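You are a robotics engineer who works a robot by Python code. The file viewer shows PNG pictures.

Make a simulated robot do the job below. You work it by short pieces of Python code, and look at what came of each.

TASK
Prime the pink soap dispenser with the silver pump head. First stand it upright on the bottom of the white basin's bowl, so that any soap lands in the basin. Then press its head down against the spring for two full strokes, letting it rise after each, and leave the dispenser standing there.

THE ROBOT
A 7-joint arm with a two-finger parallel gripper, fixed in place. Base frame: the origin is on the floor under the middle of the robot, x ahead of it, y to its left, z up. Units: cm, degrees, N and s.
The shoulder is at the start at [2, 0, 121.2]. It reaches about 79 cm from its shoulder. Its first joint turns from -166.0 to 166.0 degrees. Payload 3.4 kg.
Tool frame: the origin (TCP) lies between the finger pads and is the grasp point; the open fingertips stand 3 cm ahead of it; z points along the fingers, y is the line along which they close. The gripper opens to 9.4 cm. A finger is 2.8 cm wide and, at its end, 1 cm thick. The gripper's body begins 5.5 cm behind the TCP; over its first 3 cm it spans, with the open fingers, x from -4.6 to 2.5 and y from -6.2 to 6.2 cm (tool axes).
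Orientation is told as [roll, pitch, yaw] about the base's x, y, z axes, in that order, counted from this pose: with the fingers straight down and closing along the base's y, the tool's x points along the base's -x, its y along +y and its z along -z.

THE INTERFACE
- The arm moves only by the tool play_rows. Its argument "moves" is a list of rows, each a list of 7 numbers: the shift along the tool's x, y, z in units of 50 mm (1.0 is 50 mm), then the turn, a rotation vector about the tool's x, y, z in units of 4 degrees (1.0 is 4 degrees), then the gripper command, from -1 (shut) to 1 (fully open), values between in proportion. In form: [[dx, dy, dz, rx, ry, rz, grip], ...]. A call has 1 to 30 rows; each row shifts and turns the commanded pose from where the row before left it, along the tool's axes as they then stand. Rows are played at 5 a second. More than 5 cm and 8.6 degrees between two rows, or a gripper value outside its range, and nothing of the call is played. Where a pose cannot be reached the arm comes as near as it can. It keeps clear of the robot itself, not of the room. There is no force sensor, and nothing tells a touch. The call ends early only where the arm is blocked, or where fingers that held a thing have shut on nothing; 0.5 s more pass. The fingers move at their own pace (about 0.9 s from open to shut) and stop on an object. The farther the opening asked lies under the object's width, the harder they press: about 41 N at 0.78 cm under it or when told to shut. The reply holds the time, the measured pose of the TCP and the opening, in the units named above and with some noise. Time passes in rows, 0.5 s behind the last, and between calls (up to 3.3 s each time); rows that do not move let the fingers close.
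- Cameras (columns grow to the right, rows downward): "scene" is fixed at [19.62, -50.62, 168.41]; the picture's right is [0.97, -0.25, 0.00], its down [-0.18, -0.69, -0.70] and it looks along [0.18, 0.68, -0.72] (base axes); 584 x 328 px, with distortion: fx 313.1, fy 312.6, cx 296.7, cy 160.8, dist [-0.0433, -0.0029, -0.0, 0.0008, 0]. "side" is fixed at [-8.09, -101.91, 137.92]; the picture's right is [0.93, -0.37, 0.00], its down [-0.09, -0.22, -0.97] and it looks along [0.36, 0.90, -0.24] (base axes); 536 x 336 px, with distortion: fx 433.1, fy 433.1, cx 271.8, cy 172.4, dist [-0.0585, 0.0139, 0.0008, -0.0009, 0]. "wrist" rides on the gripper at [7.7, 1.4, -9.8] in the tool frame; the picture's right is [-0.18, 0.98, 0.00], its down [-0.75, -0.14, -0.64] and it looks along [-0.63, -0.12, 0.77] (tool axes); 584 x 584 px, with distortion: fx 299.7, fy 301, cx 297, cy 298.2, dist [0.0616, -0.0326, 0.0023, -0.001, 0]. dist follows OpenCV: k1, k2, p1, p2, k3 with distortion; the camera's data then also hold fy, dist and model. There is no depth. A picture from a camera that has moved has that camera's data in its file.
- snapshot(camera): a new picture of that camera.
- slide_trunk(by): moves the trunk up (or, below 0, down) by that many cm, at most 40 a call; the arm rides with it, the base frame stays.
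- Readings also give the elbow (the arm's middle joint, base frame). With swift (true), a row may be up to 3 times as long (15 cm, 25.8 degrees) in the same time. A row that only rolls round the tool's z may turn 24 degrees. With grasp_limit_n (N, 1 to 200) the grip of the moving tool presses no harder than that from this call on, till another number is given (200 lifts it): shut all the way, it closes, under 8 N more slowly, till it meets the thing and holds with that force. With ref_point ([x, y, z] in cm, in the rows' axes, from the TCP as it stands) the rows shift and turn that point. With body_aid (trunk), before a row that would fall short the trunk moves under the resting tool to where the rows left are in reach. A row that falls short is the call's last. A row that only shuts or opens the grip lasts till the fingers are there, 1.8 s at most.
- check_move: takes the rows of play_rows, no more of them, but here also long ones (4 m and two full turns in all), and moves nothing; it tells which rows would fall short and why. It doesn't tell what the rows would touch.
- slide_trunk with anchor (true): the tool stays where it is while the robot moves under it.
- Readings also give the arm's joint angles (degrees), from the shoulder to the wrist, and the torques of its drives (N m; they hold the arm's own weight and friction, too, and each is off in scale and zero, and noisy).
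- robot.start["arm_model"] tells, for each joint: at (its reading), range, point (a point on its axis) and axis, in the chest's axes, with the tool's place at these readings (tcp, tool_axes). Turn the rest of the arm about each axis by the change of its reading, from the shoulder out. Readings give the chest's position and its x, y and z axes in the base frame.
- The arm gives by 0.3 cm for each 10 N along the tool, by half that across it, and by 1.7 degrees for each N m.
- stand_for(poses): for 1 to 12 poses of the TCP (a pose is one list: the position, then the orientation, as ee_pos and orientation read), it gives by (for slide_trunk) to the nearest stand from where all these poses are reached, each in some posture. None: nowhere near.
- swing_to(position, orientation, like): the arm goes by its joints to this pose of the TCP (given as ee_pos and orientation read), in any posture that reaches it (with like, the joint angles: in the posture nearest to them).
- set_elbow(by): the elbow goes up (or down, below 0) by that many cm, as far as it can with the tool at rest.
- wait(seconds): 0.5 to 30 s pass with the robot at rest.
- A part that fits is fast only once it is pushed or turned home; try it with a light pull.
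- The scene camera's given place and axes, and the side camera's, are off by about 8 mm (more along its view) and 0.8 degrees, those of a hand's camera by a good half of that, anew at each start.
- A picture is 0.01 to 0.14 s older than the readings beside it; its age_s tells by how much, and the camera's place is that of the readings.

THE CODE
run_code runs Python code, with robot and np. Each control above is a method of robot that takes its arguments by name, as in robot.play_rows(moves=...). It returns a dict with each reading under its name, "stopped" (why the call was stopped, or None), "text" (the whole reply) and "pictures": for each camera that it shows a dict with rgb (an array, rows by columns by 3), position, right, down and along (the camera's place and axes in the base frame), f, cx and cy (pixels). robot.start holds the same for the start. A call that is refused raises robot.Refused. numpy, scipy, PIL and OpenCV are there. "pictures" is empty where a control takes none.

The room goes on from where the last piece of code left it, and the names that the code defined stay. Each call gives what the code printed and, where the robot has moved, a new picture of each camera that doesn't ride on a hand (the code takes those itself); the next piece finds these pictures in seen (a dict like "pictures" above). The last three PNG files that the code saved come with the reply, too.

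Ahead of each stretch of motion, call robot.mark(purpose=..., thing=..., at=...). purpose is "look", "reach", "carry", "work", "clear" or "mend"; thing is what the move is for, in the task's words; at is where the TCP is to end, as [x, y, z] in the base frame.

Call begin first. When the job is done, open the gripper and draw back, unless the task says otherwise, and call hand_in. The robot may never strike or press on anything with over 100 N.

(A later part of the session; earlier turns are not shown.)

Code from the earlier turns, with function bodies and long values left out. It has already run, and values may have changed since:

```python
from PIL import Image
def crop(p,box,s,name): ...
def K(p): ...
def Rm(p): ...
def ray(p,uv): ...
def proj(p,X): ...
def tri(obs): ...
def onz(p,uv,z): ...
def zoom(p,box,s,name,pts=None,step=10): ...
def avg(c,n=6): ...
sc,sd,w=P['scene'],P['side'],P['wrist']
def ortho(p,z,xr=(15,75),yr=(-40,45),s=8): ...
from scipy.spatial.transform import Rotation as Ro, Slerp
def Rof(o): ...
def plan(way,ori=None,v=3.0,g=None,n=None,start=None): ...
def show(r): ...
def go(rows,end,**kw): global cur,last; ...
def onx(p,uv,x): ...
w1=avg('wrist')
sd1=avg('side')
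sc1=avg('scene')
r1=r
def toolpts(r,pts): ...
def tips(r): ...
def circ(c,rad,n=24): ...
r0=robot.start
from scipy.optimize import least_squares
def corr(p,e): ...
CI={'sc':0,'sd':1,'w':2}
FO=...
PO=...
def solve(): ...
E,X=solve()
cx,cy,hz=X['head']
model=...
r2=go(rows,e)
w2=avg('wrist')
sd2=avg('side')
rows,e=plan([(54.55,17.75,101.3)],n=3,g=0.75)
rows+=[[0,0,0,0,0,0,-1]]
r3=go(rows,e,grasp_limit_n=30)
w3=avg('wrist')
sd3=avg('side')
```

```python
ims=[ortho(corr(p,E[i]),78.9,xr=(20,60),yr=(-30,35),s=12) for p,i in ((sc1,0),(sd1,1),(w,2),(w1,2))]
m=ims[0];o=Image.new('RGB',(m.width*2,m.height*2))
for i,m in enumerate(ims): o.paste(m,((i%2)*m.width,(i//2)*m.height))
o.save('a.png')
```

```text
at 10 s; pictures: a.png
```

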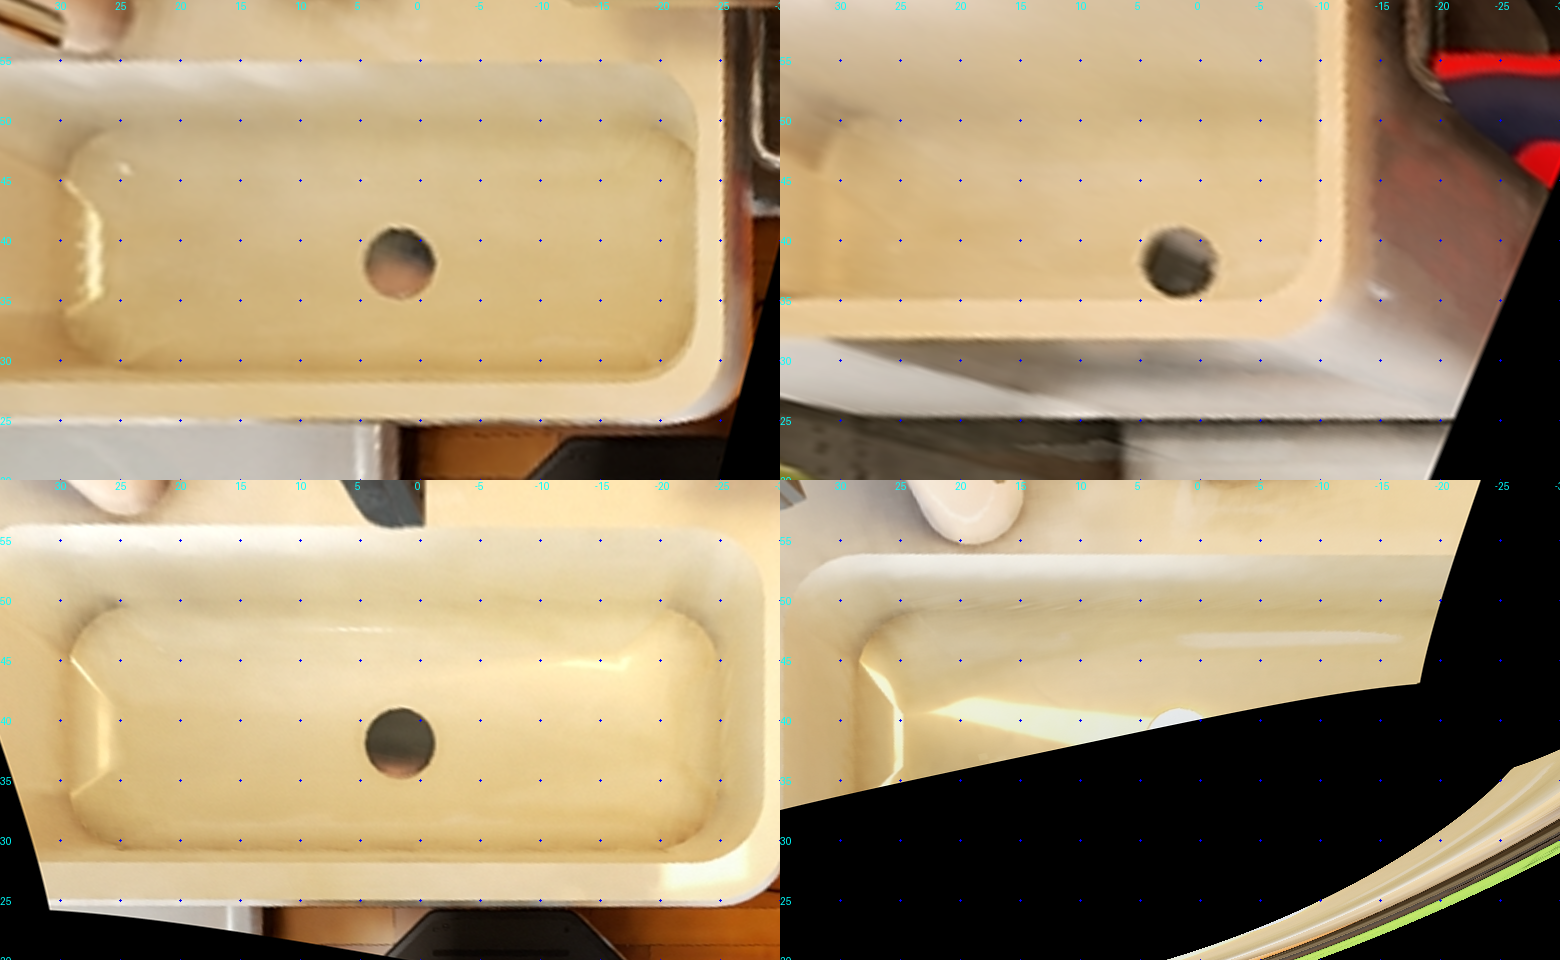

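```python
rows,e=plan([(54.2,17.7,103.6),(50,17,104.5),(44,15.6,103.3),(39.8,14.2,98),(39,14,94),(39,14,92)],v=2.0)
print(len(rows),robot.check_move(moves=rows)['text'])
robot.mark(purpose='carry',thing='pink soap dispenser',at=[39,14,90.3])
r4=go(rows,e)
w4=avg('wrist'); sd4=avg('side'); sc4=avg('scene')
m4=model+np.array(r4['ee_pos'])-r3['ee_pos']
zoom(corr(w4,E[2]),(0,0,584,584),2,'a.png',step=40,pts=np.vstack([m4,circ(X['drain'],3)]))
zoom(corr(sd4,E[1]),(235,150,335,300),8,'b.png',pts=m4)
zoom(corr(sc4,E[0]),(260,120,350,250),9,'c.png',pts=m4)
```

```text
17 every row is in reach
t 13.4
stopped None
ee_pos [39.11, 14.21, 92.02]
orientation [-0.1, 0.0, 21.9]
opening 6.52
joint angles [-34.7, 58.8, -24.5, 106.5, -21.6, 15.9, 5.8]
joint torques [0.89, -18.9, -2.05, -3.08, -0.01, 0.11, -0.01]
elbow [26.69, 15.35, 135.01]
chest position [0.2, 0.2, 121.0]
at 13 s; pictures: scene, side, a.png, b.png, c.png
```

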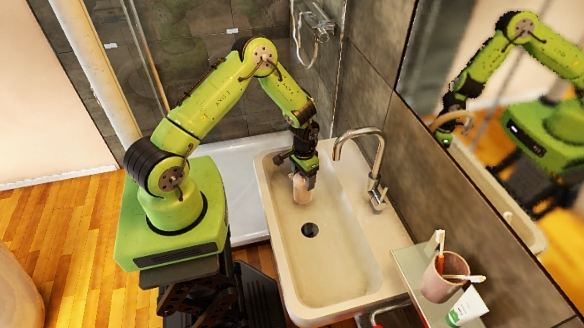

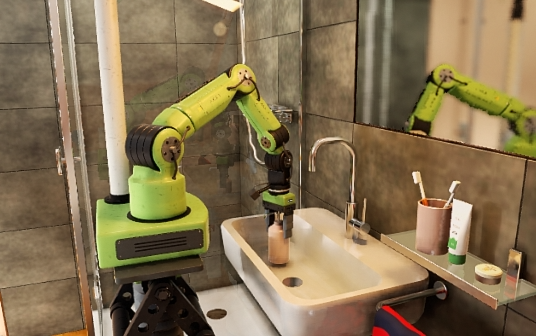

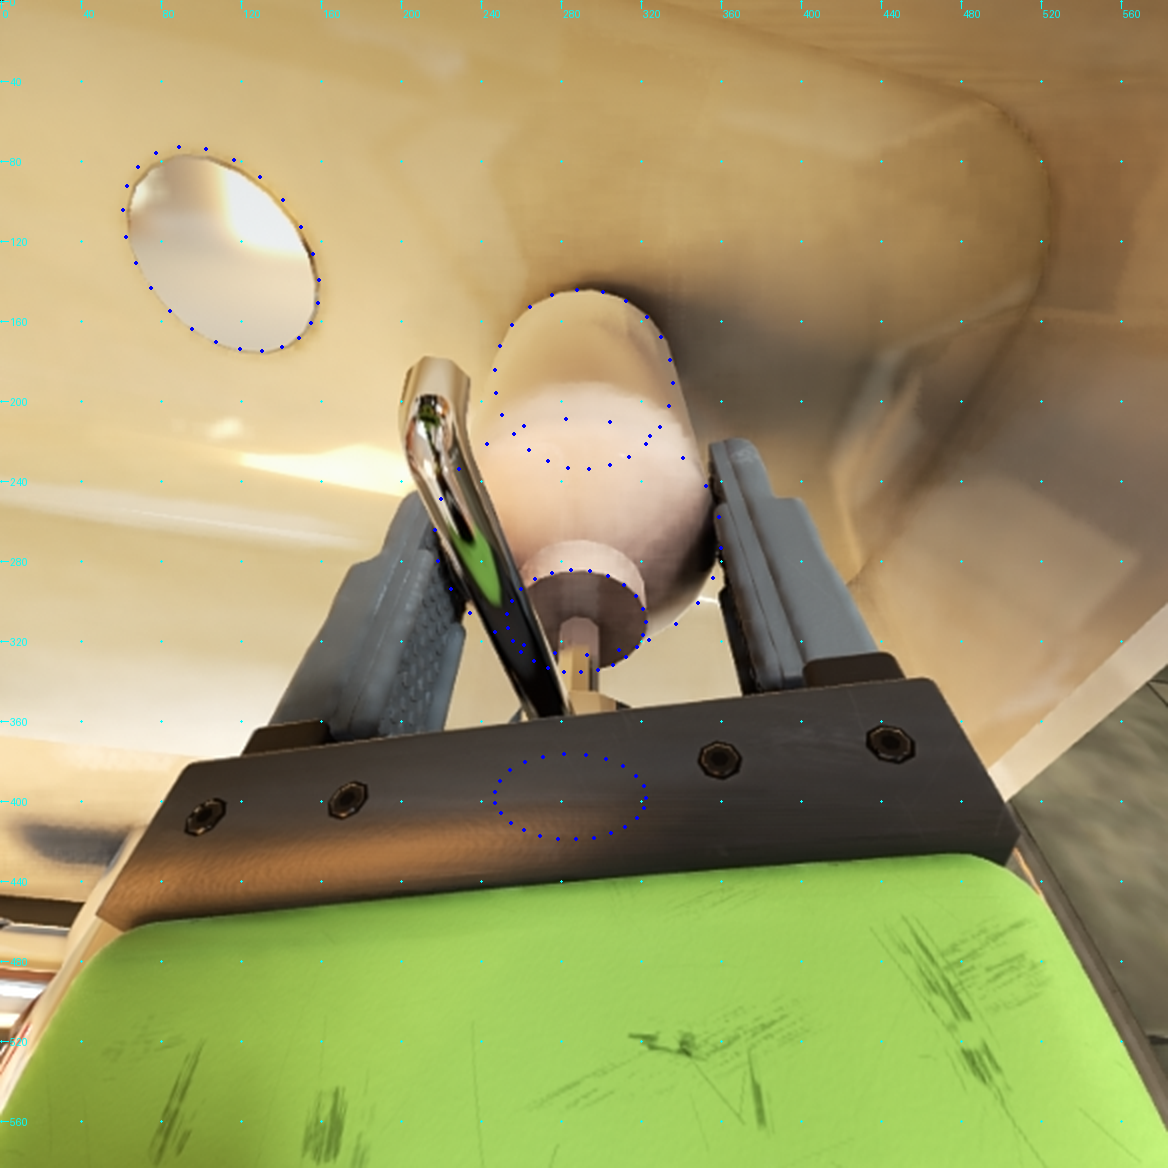

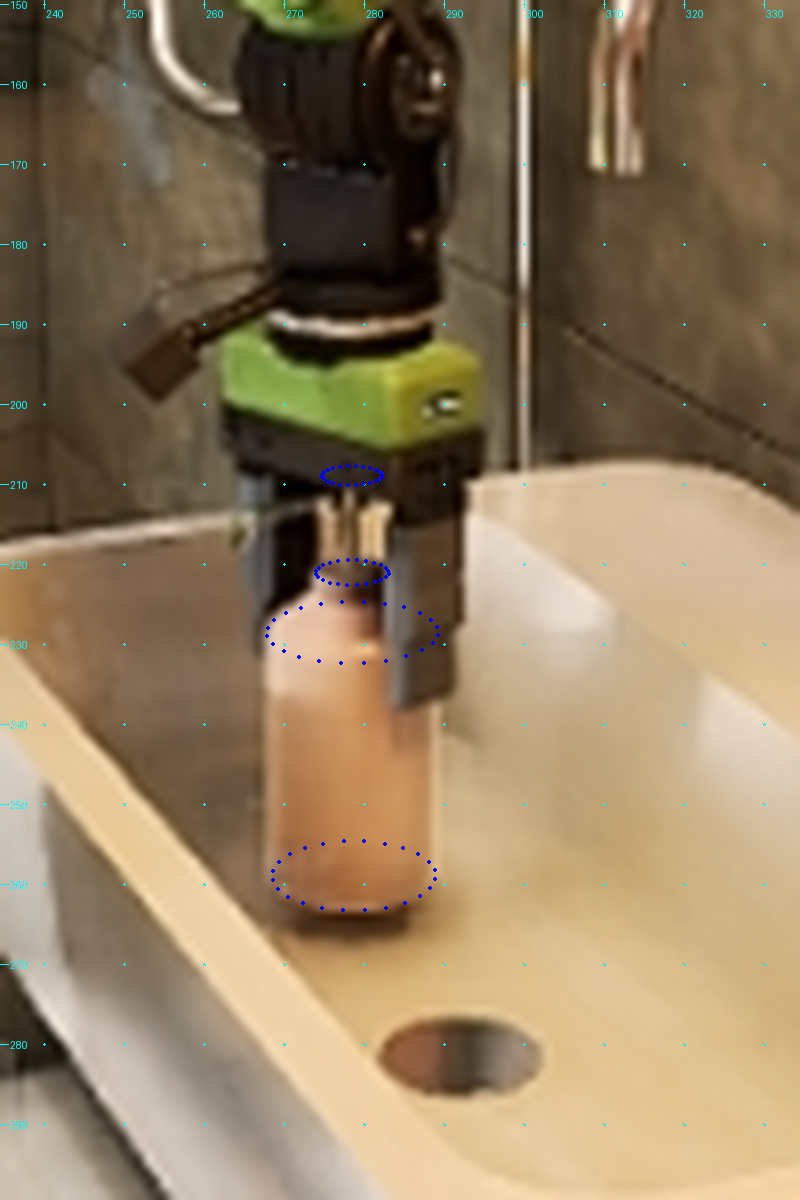

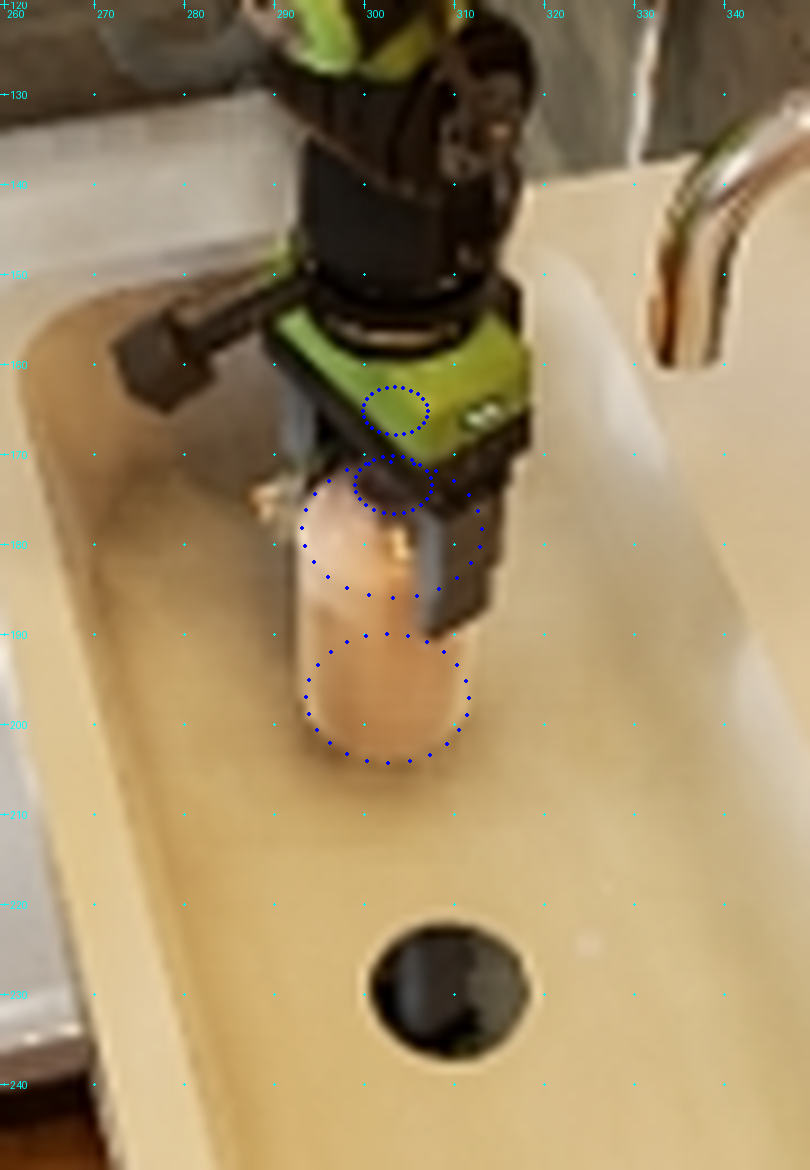

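```python
rows,e=plan([(39,14,90.35)],n=5)
r5=go(rows,e)
w5=avg('wrist',2); sd5=avg('side',2)
m5=model+np.array(r5['ee_pos'])-r3['ee_pos']
zoom(corr(w5,E[2]),(0,0,584,584),2,'a.png',step=40,pts=np.vstack([m5,circ(X['drain'],3)]))
zoom(corr(sd5,E[1]),(245,190,325,300),10,'b.png',pts=m5)
```

```text
t 14.7
stopped None
ee_pos [39.04, 14.11, 90.62]
orientation [0.1, 0.0, 21.8]
opening 6.52
joint angles [-34.1, 61.1, -23.8, 105.7, -21.5, 14.3, 5.8]
joint torques [0.17, -16.61, -1.46, -1.91, 0.1, 0.18, 0.03]
elbow [27.48, 15.52, 134.04]
chest position [0.18, 0.19, 121.01]
at 15 s; pictures: scene, side, a.png, b.png
```

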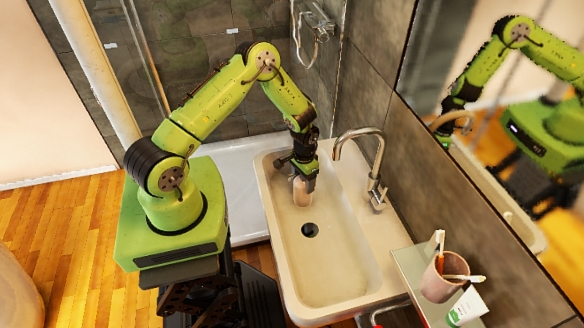

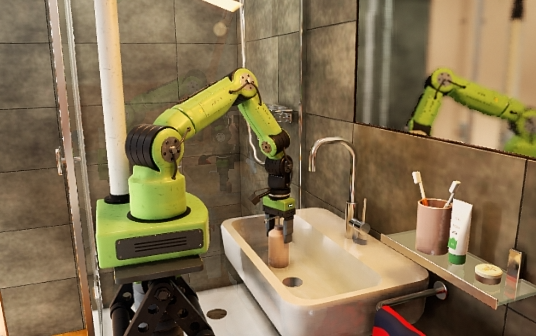

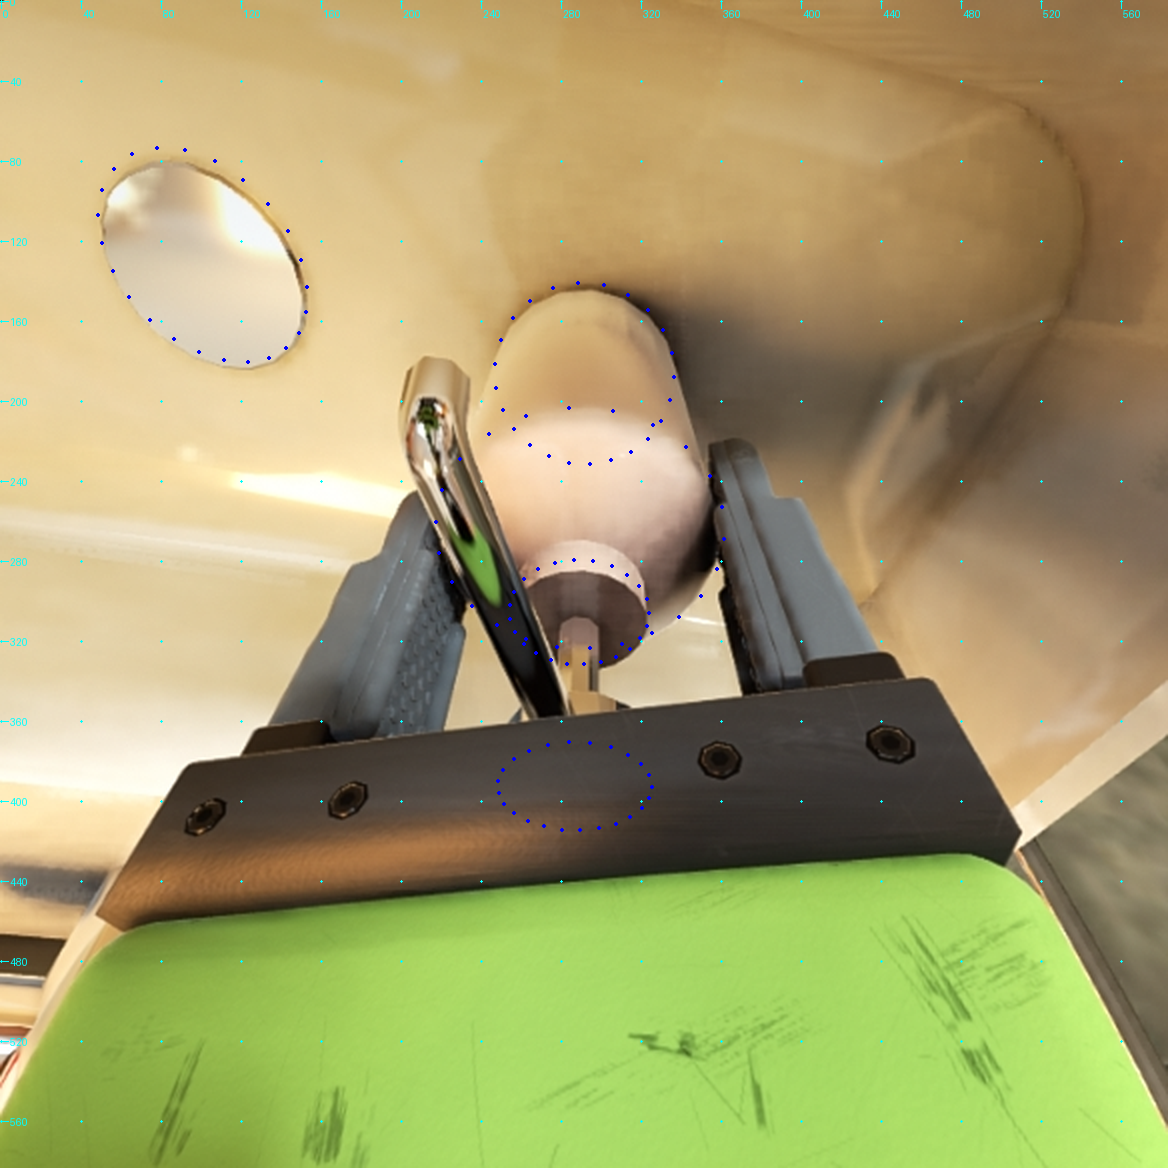

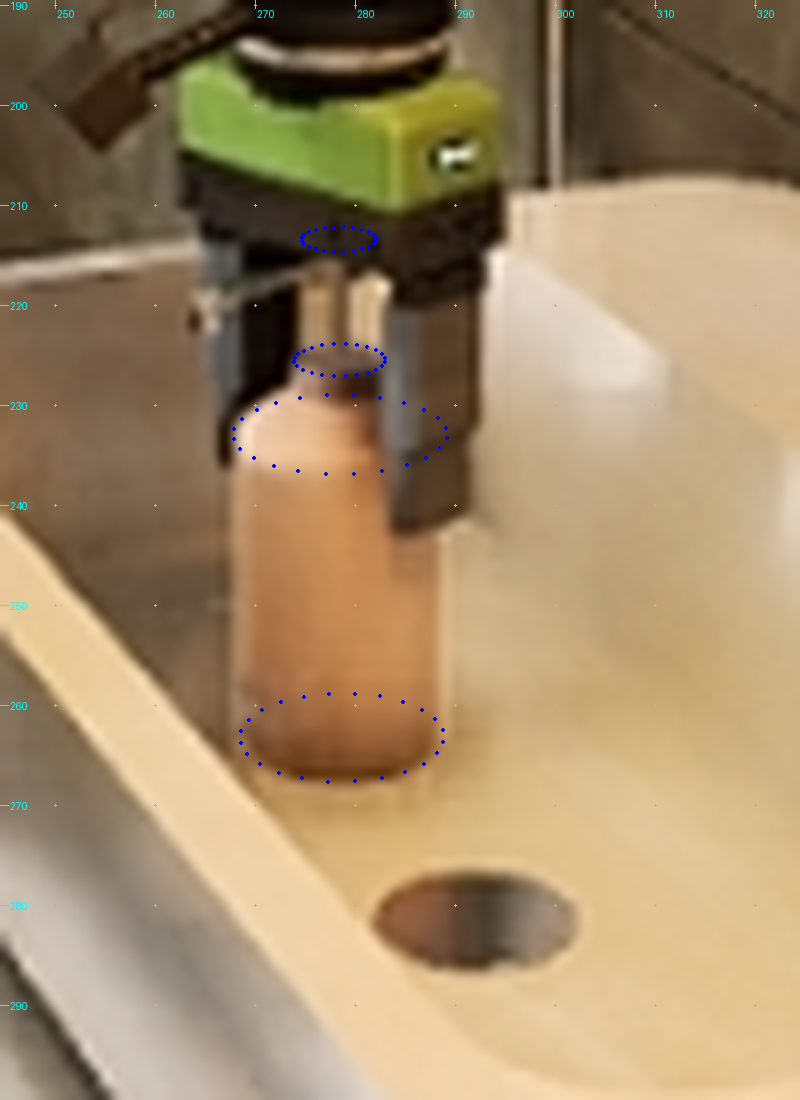

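```python
rows,e=plan([(39,14,100.3)],n=7)
for r_,g in zip(rows,[.85,.85,.85,.85,.6,.2,-.2]): r_[6]=g
rows=[[0,0,0,0,0,0,.85]]+rows+[[0,0,0,0,0,0,-1]]; e['g']=-1
print(robot.check_move(moves=rows)['text'])
robot.mark(purpose='reach',thing='silver pump head',at=[39.1,14.1,100.3])
r6=go(rows,e)
w6=avg('wrist',2); sd6=avg('side',2); sc6=avg('scene',2)
zoom(corr(w6,E[2]),(150,80,430,360),4,'a.png',step=20,pts=np.vstack([m5,tips(r6)]))
zoom(corr(sd6,E[1]),(245,170,325,280),10,'b.png',pts=m5)
zoom(corr(sc6,E[0]),(270,125,335,215),12,'c.png',pts=m5)
```

```text
every row is in reach
t 19.4
stopped None
ee_pos [38.82, 14.02, 100.52]
orientation [-0.1, 0.1, 22.0]
opening 0.01
joint angles [-36.8, 45.8, -27.9, 109.5, -22.0, 26.7, 4.8]
joint torques [0.39, -16.13, -1.74, -3.07, 0.12, 0.0, 0.0]
elbow [23.06, 13.99, 141.28]
chest position [0.15, 0.19, 120.97]
at 19 s; pictures: scene, side, a.png, b.png, c.png
```

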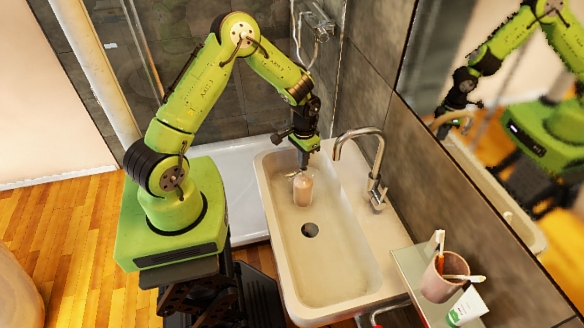

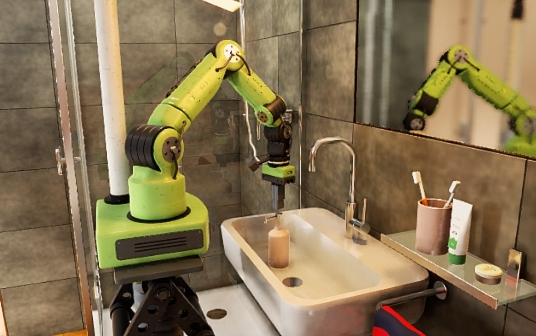

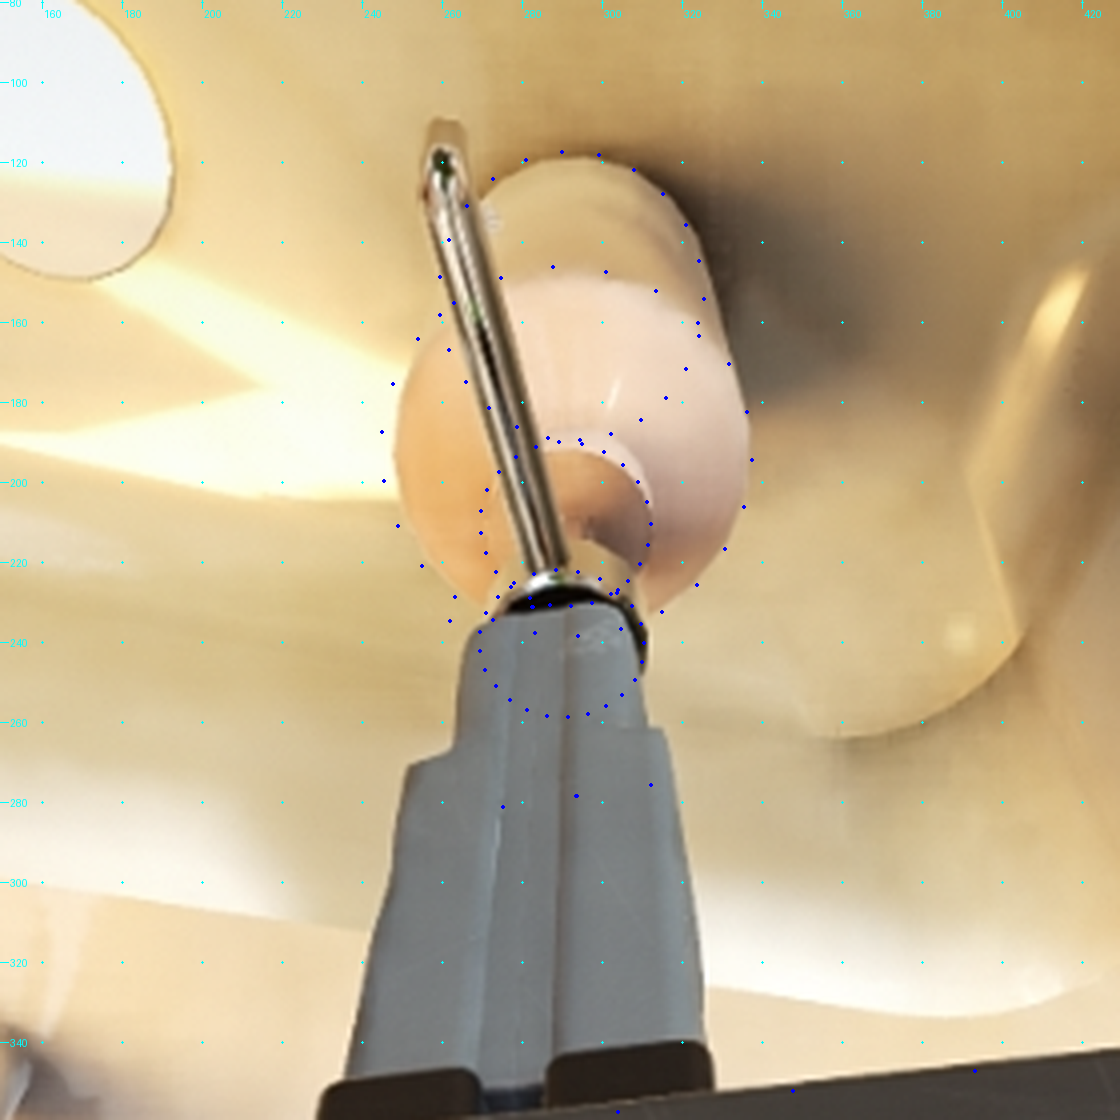

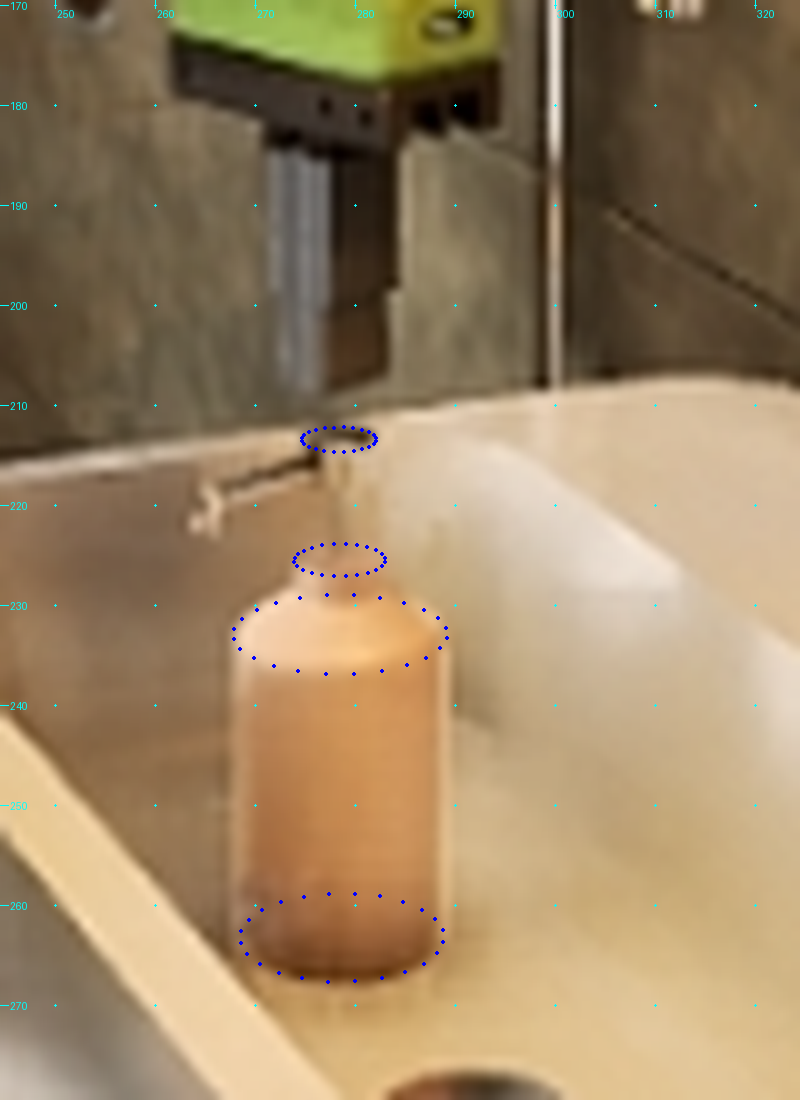

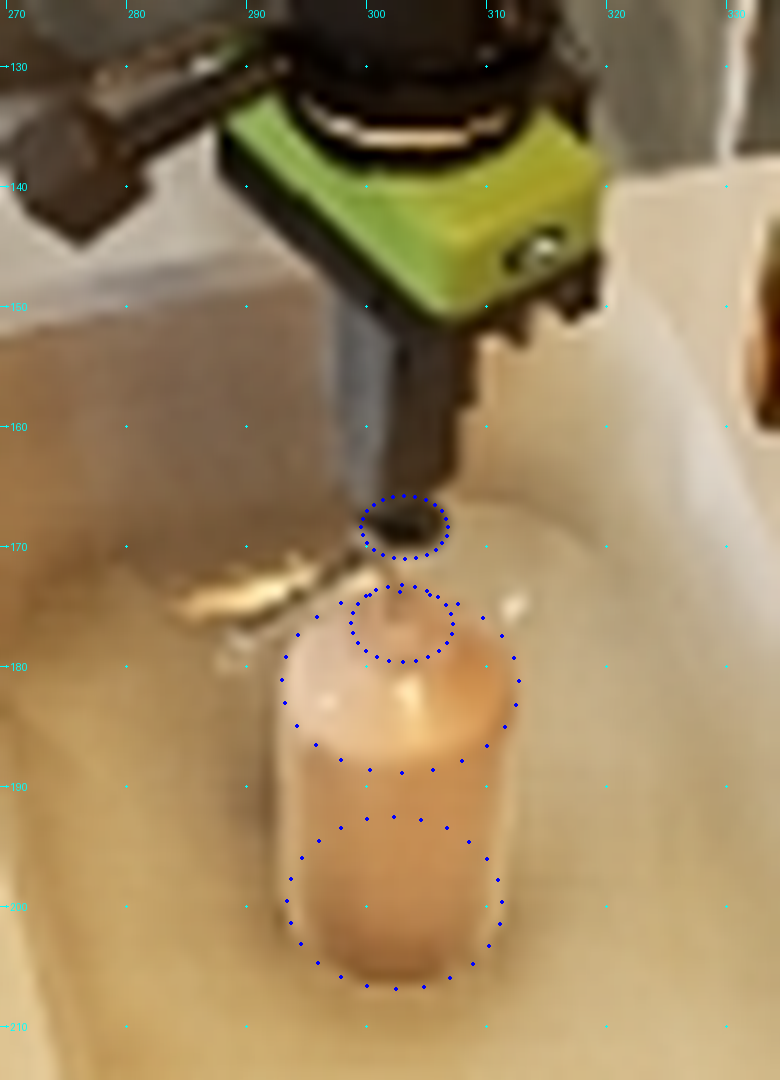

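```python
rows,e=plan([(39.1,14.05,98.7),(39.1,14.05,96.2)],n=7)
robot.mark(purpose='work',thing='silver pump head',at=[39.1,14.1,96.4])
r7=go(rows,e)
def look():
    a,b,c=avg('wrist',1),avg('side',2),avg('scene',2)
    zoom(corr(a,E[2]),(150,80,430,360),4,'a.png',step=20,pts=m5[24:])
    zoom(corr(b,E[1]),(255,195,305,275),14,'b.png')
    zoom(corr(c,E[0]),(280,150,325,215),16,'c.png')
    print('cam',a['position'])
    return a,b,c
print(w6['position'])
w7,sd7,sc7=look()
```

```text
t 21.0
stopped None
ee_pos [39.02, 14.15, 97.49]
orientation [0.0, -0.1, 22.0]
opening 0.01
joint angles [-35.7, 50.6, -26.3, 108.2, -21.9, 22.7, 5.1]
joint torques [1.09, -3.39, 0.26, 0.89, 0.62, -0.21, 0.05]
elbow [24.55, 14.25, 139.14]
chest position [-0.0, 0.11, 121.18]
[ 31.08  12.49 110.28]
cam [ 31.08  12.64 107.3 ]
at 22 s; pictures: scene, side, a.png, b.png, c.png
```

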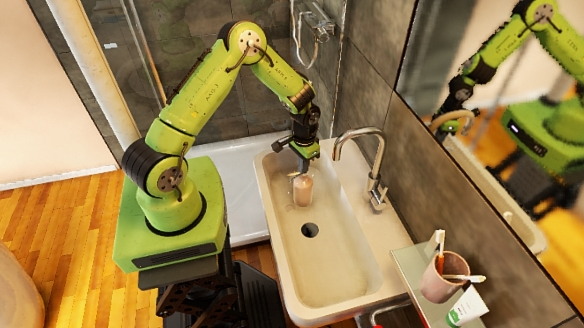

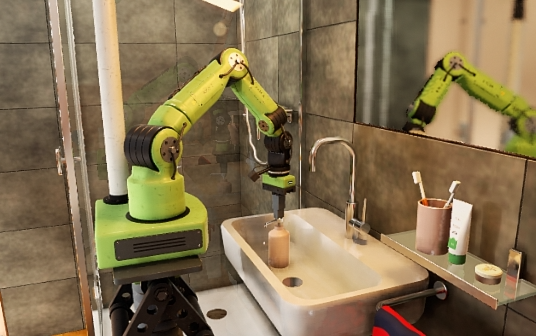

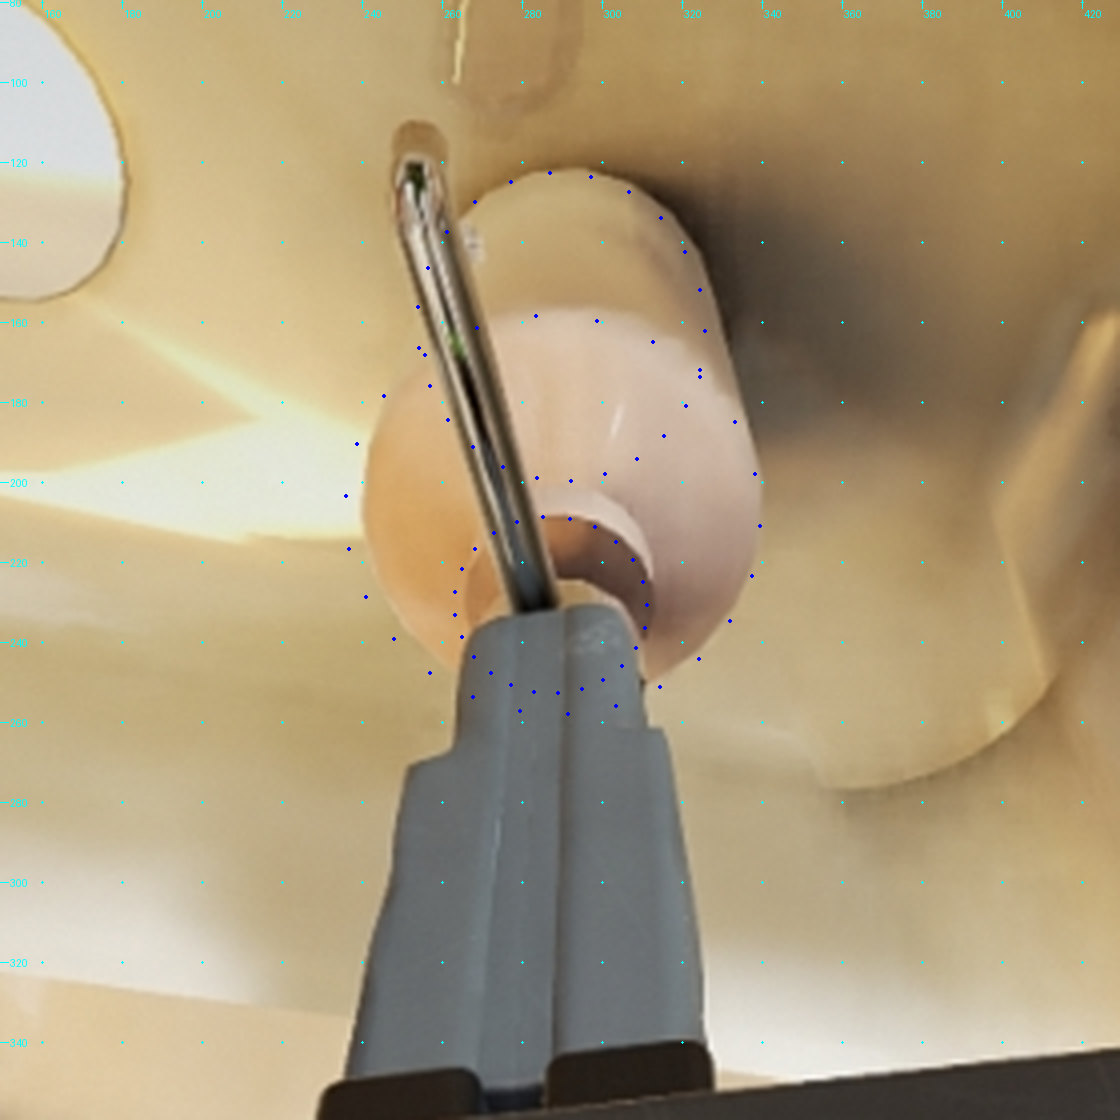

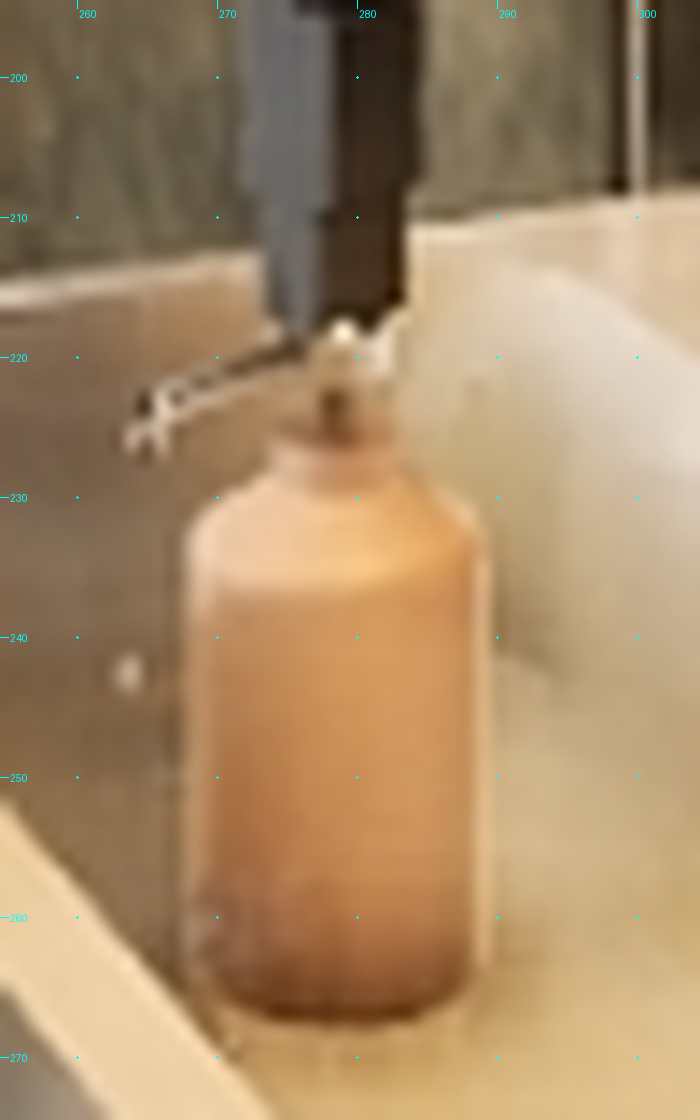

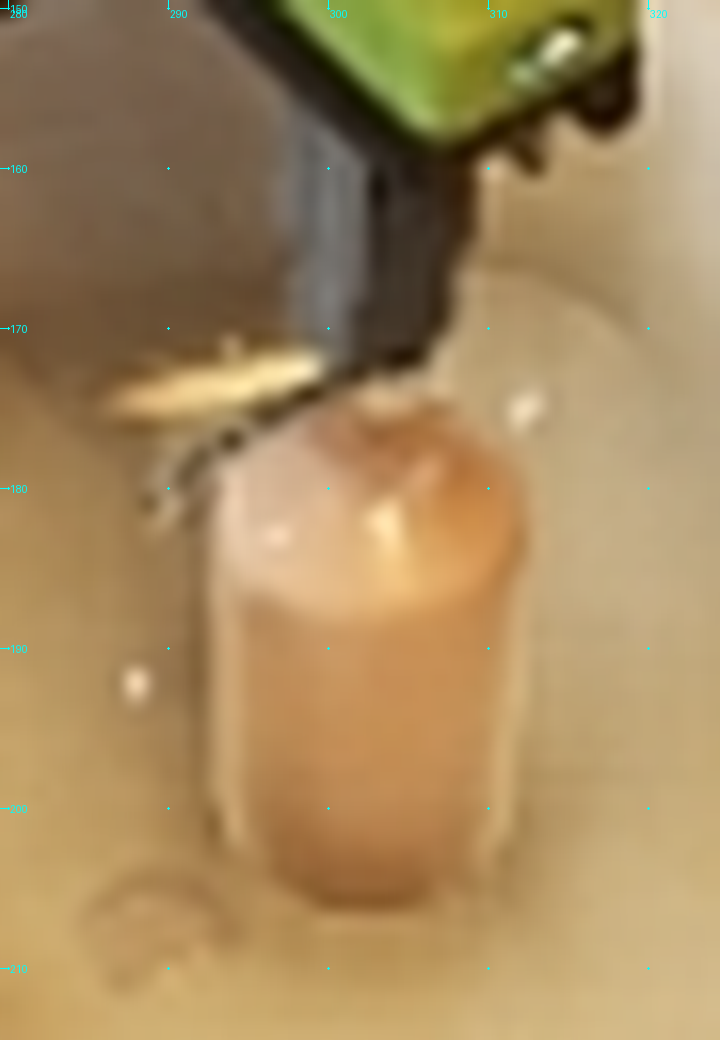

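```python
rows,e=plan([(39.1,14.05,95.6)],n=3)
r8=go(rows,e)
w8,sd8,sc8=look()
```

```text
t 23.0
stopped None
ee_pos [39.02, 14.15, 97.47]
orientation [0.1, -0.1, 22.0]
opening 0.01
joint angles [-35.5, 50.8, -26.2, 107.8, -21.9, 22.8, 5.2]
joint torques [0.82, 1.54, 1.07, 3.15, 0.65, -0.45, 0.02]
elbow [24.7, 14.3, 139.41]
chest position [-0.17, 0.05, 121.09]
cam [ 31.06  12.62 107.28]
at 23 s; pictures: scene, side, a.png, b.png, c.png
```

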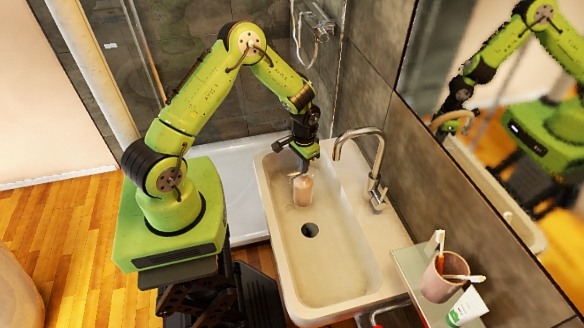

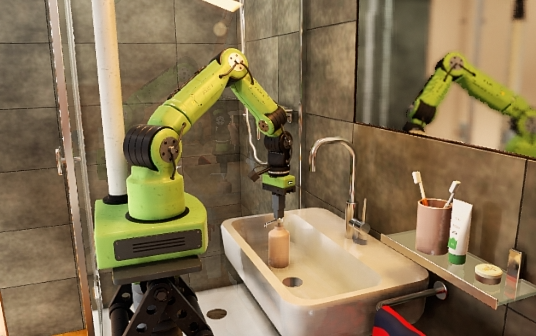

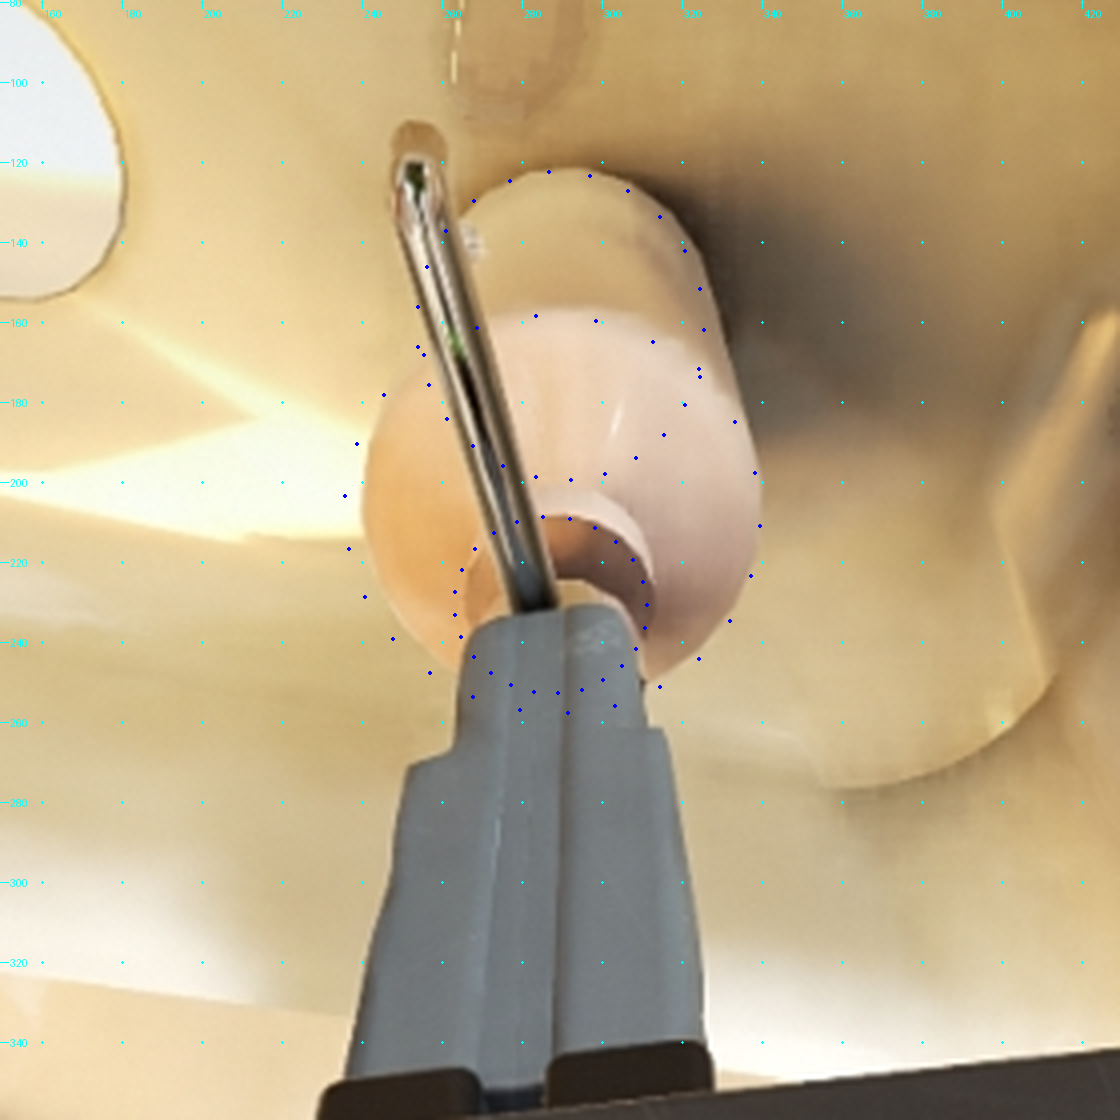

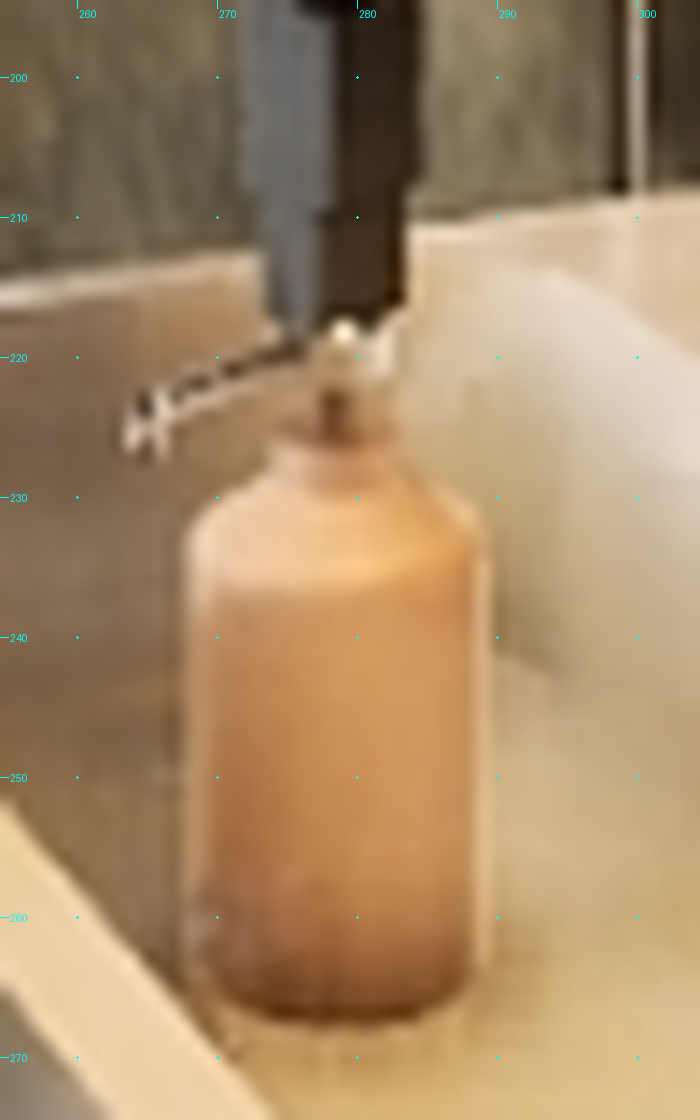

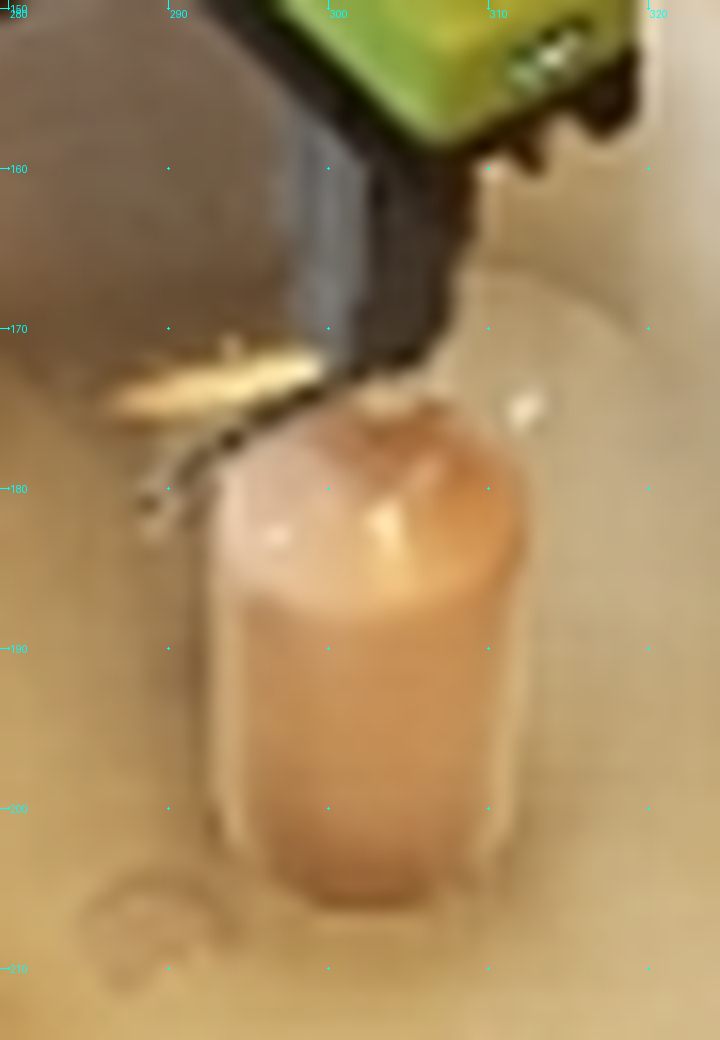

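```python
rows,e=plan([(39.1,14.05,99.6)],n=5)
robot.mark(purpose='work',thing='silver pump head',at=[39.1,14.1,99.7])
r9=go(rows,e)
w9,sd9,sc9=look()
def strip(ps,box,s,name):
    W,H=(box[2]-box[0])*s,(box[3]-box[1])*s;o=Image.new('RGB',(W*len(ps),H))
    for i,p in enumerate(ps): o.paste(Image.fromarray(p['rgb']).crop(box).resize((W,H),Image.LANCZOS),(i*W,0))
    o.save(name)
strip([sd6,sd8,sd9],(258,198,294,272),12,'b.png')
```

```text
t 24.5
stopped None
ee_pos [39.08, 13.99, 99.67]
orientation [-0.1, 0.2, 22.0]
opening 0.01
joint angles [-35.9, 46.9, -26.7, 108.8, -21.4, 26.0, 4.7]
joint torques [0.57, -15.87, -1.68, -3.41, 0.04, -0.03, 0.02]
elbow [23.72, 13.75, 140.89]
chest position [0.25, 0.21, 121.1]
cam [ 31.33  12.45 109.52]
at 24 s; pictures: scene, side, a.png, c.png, b.png
```

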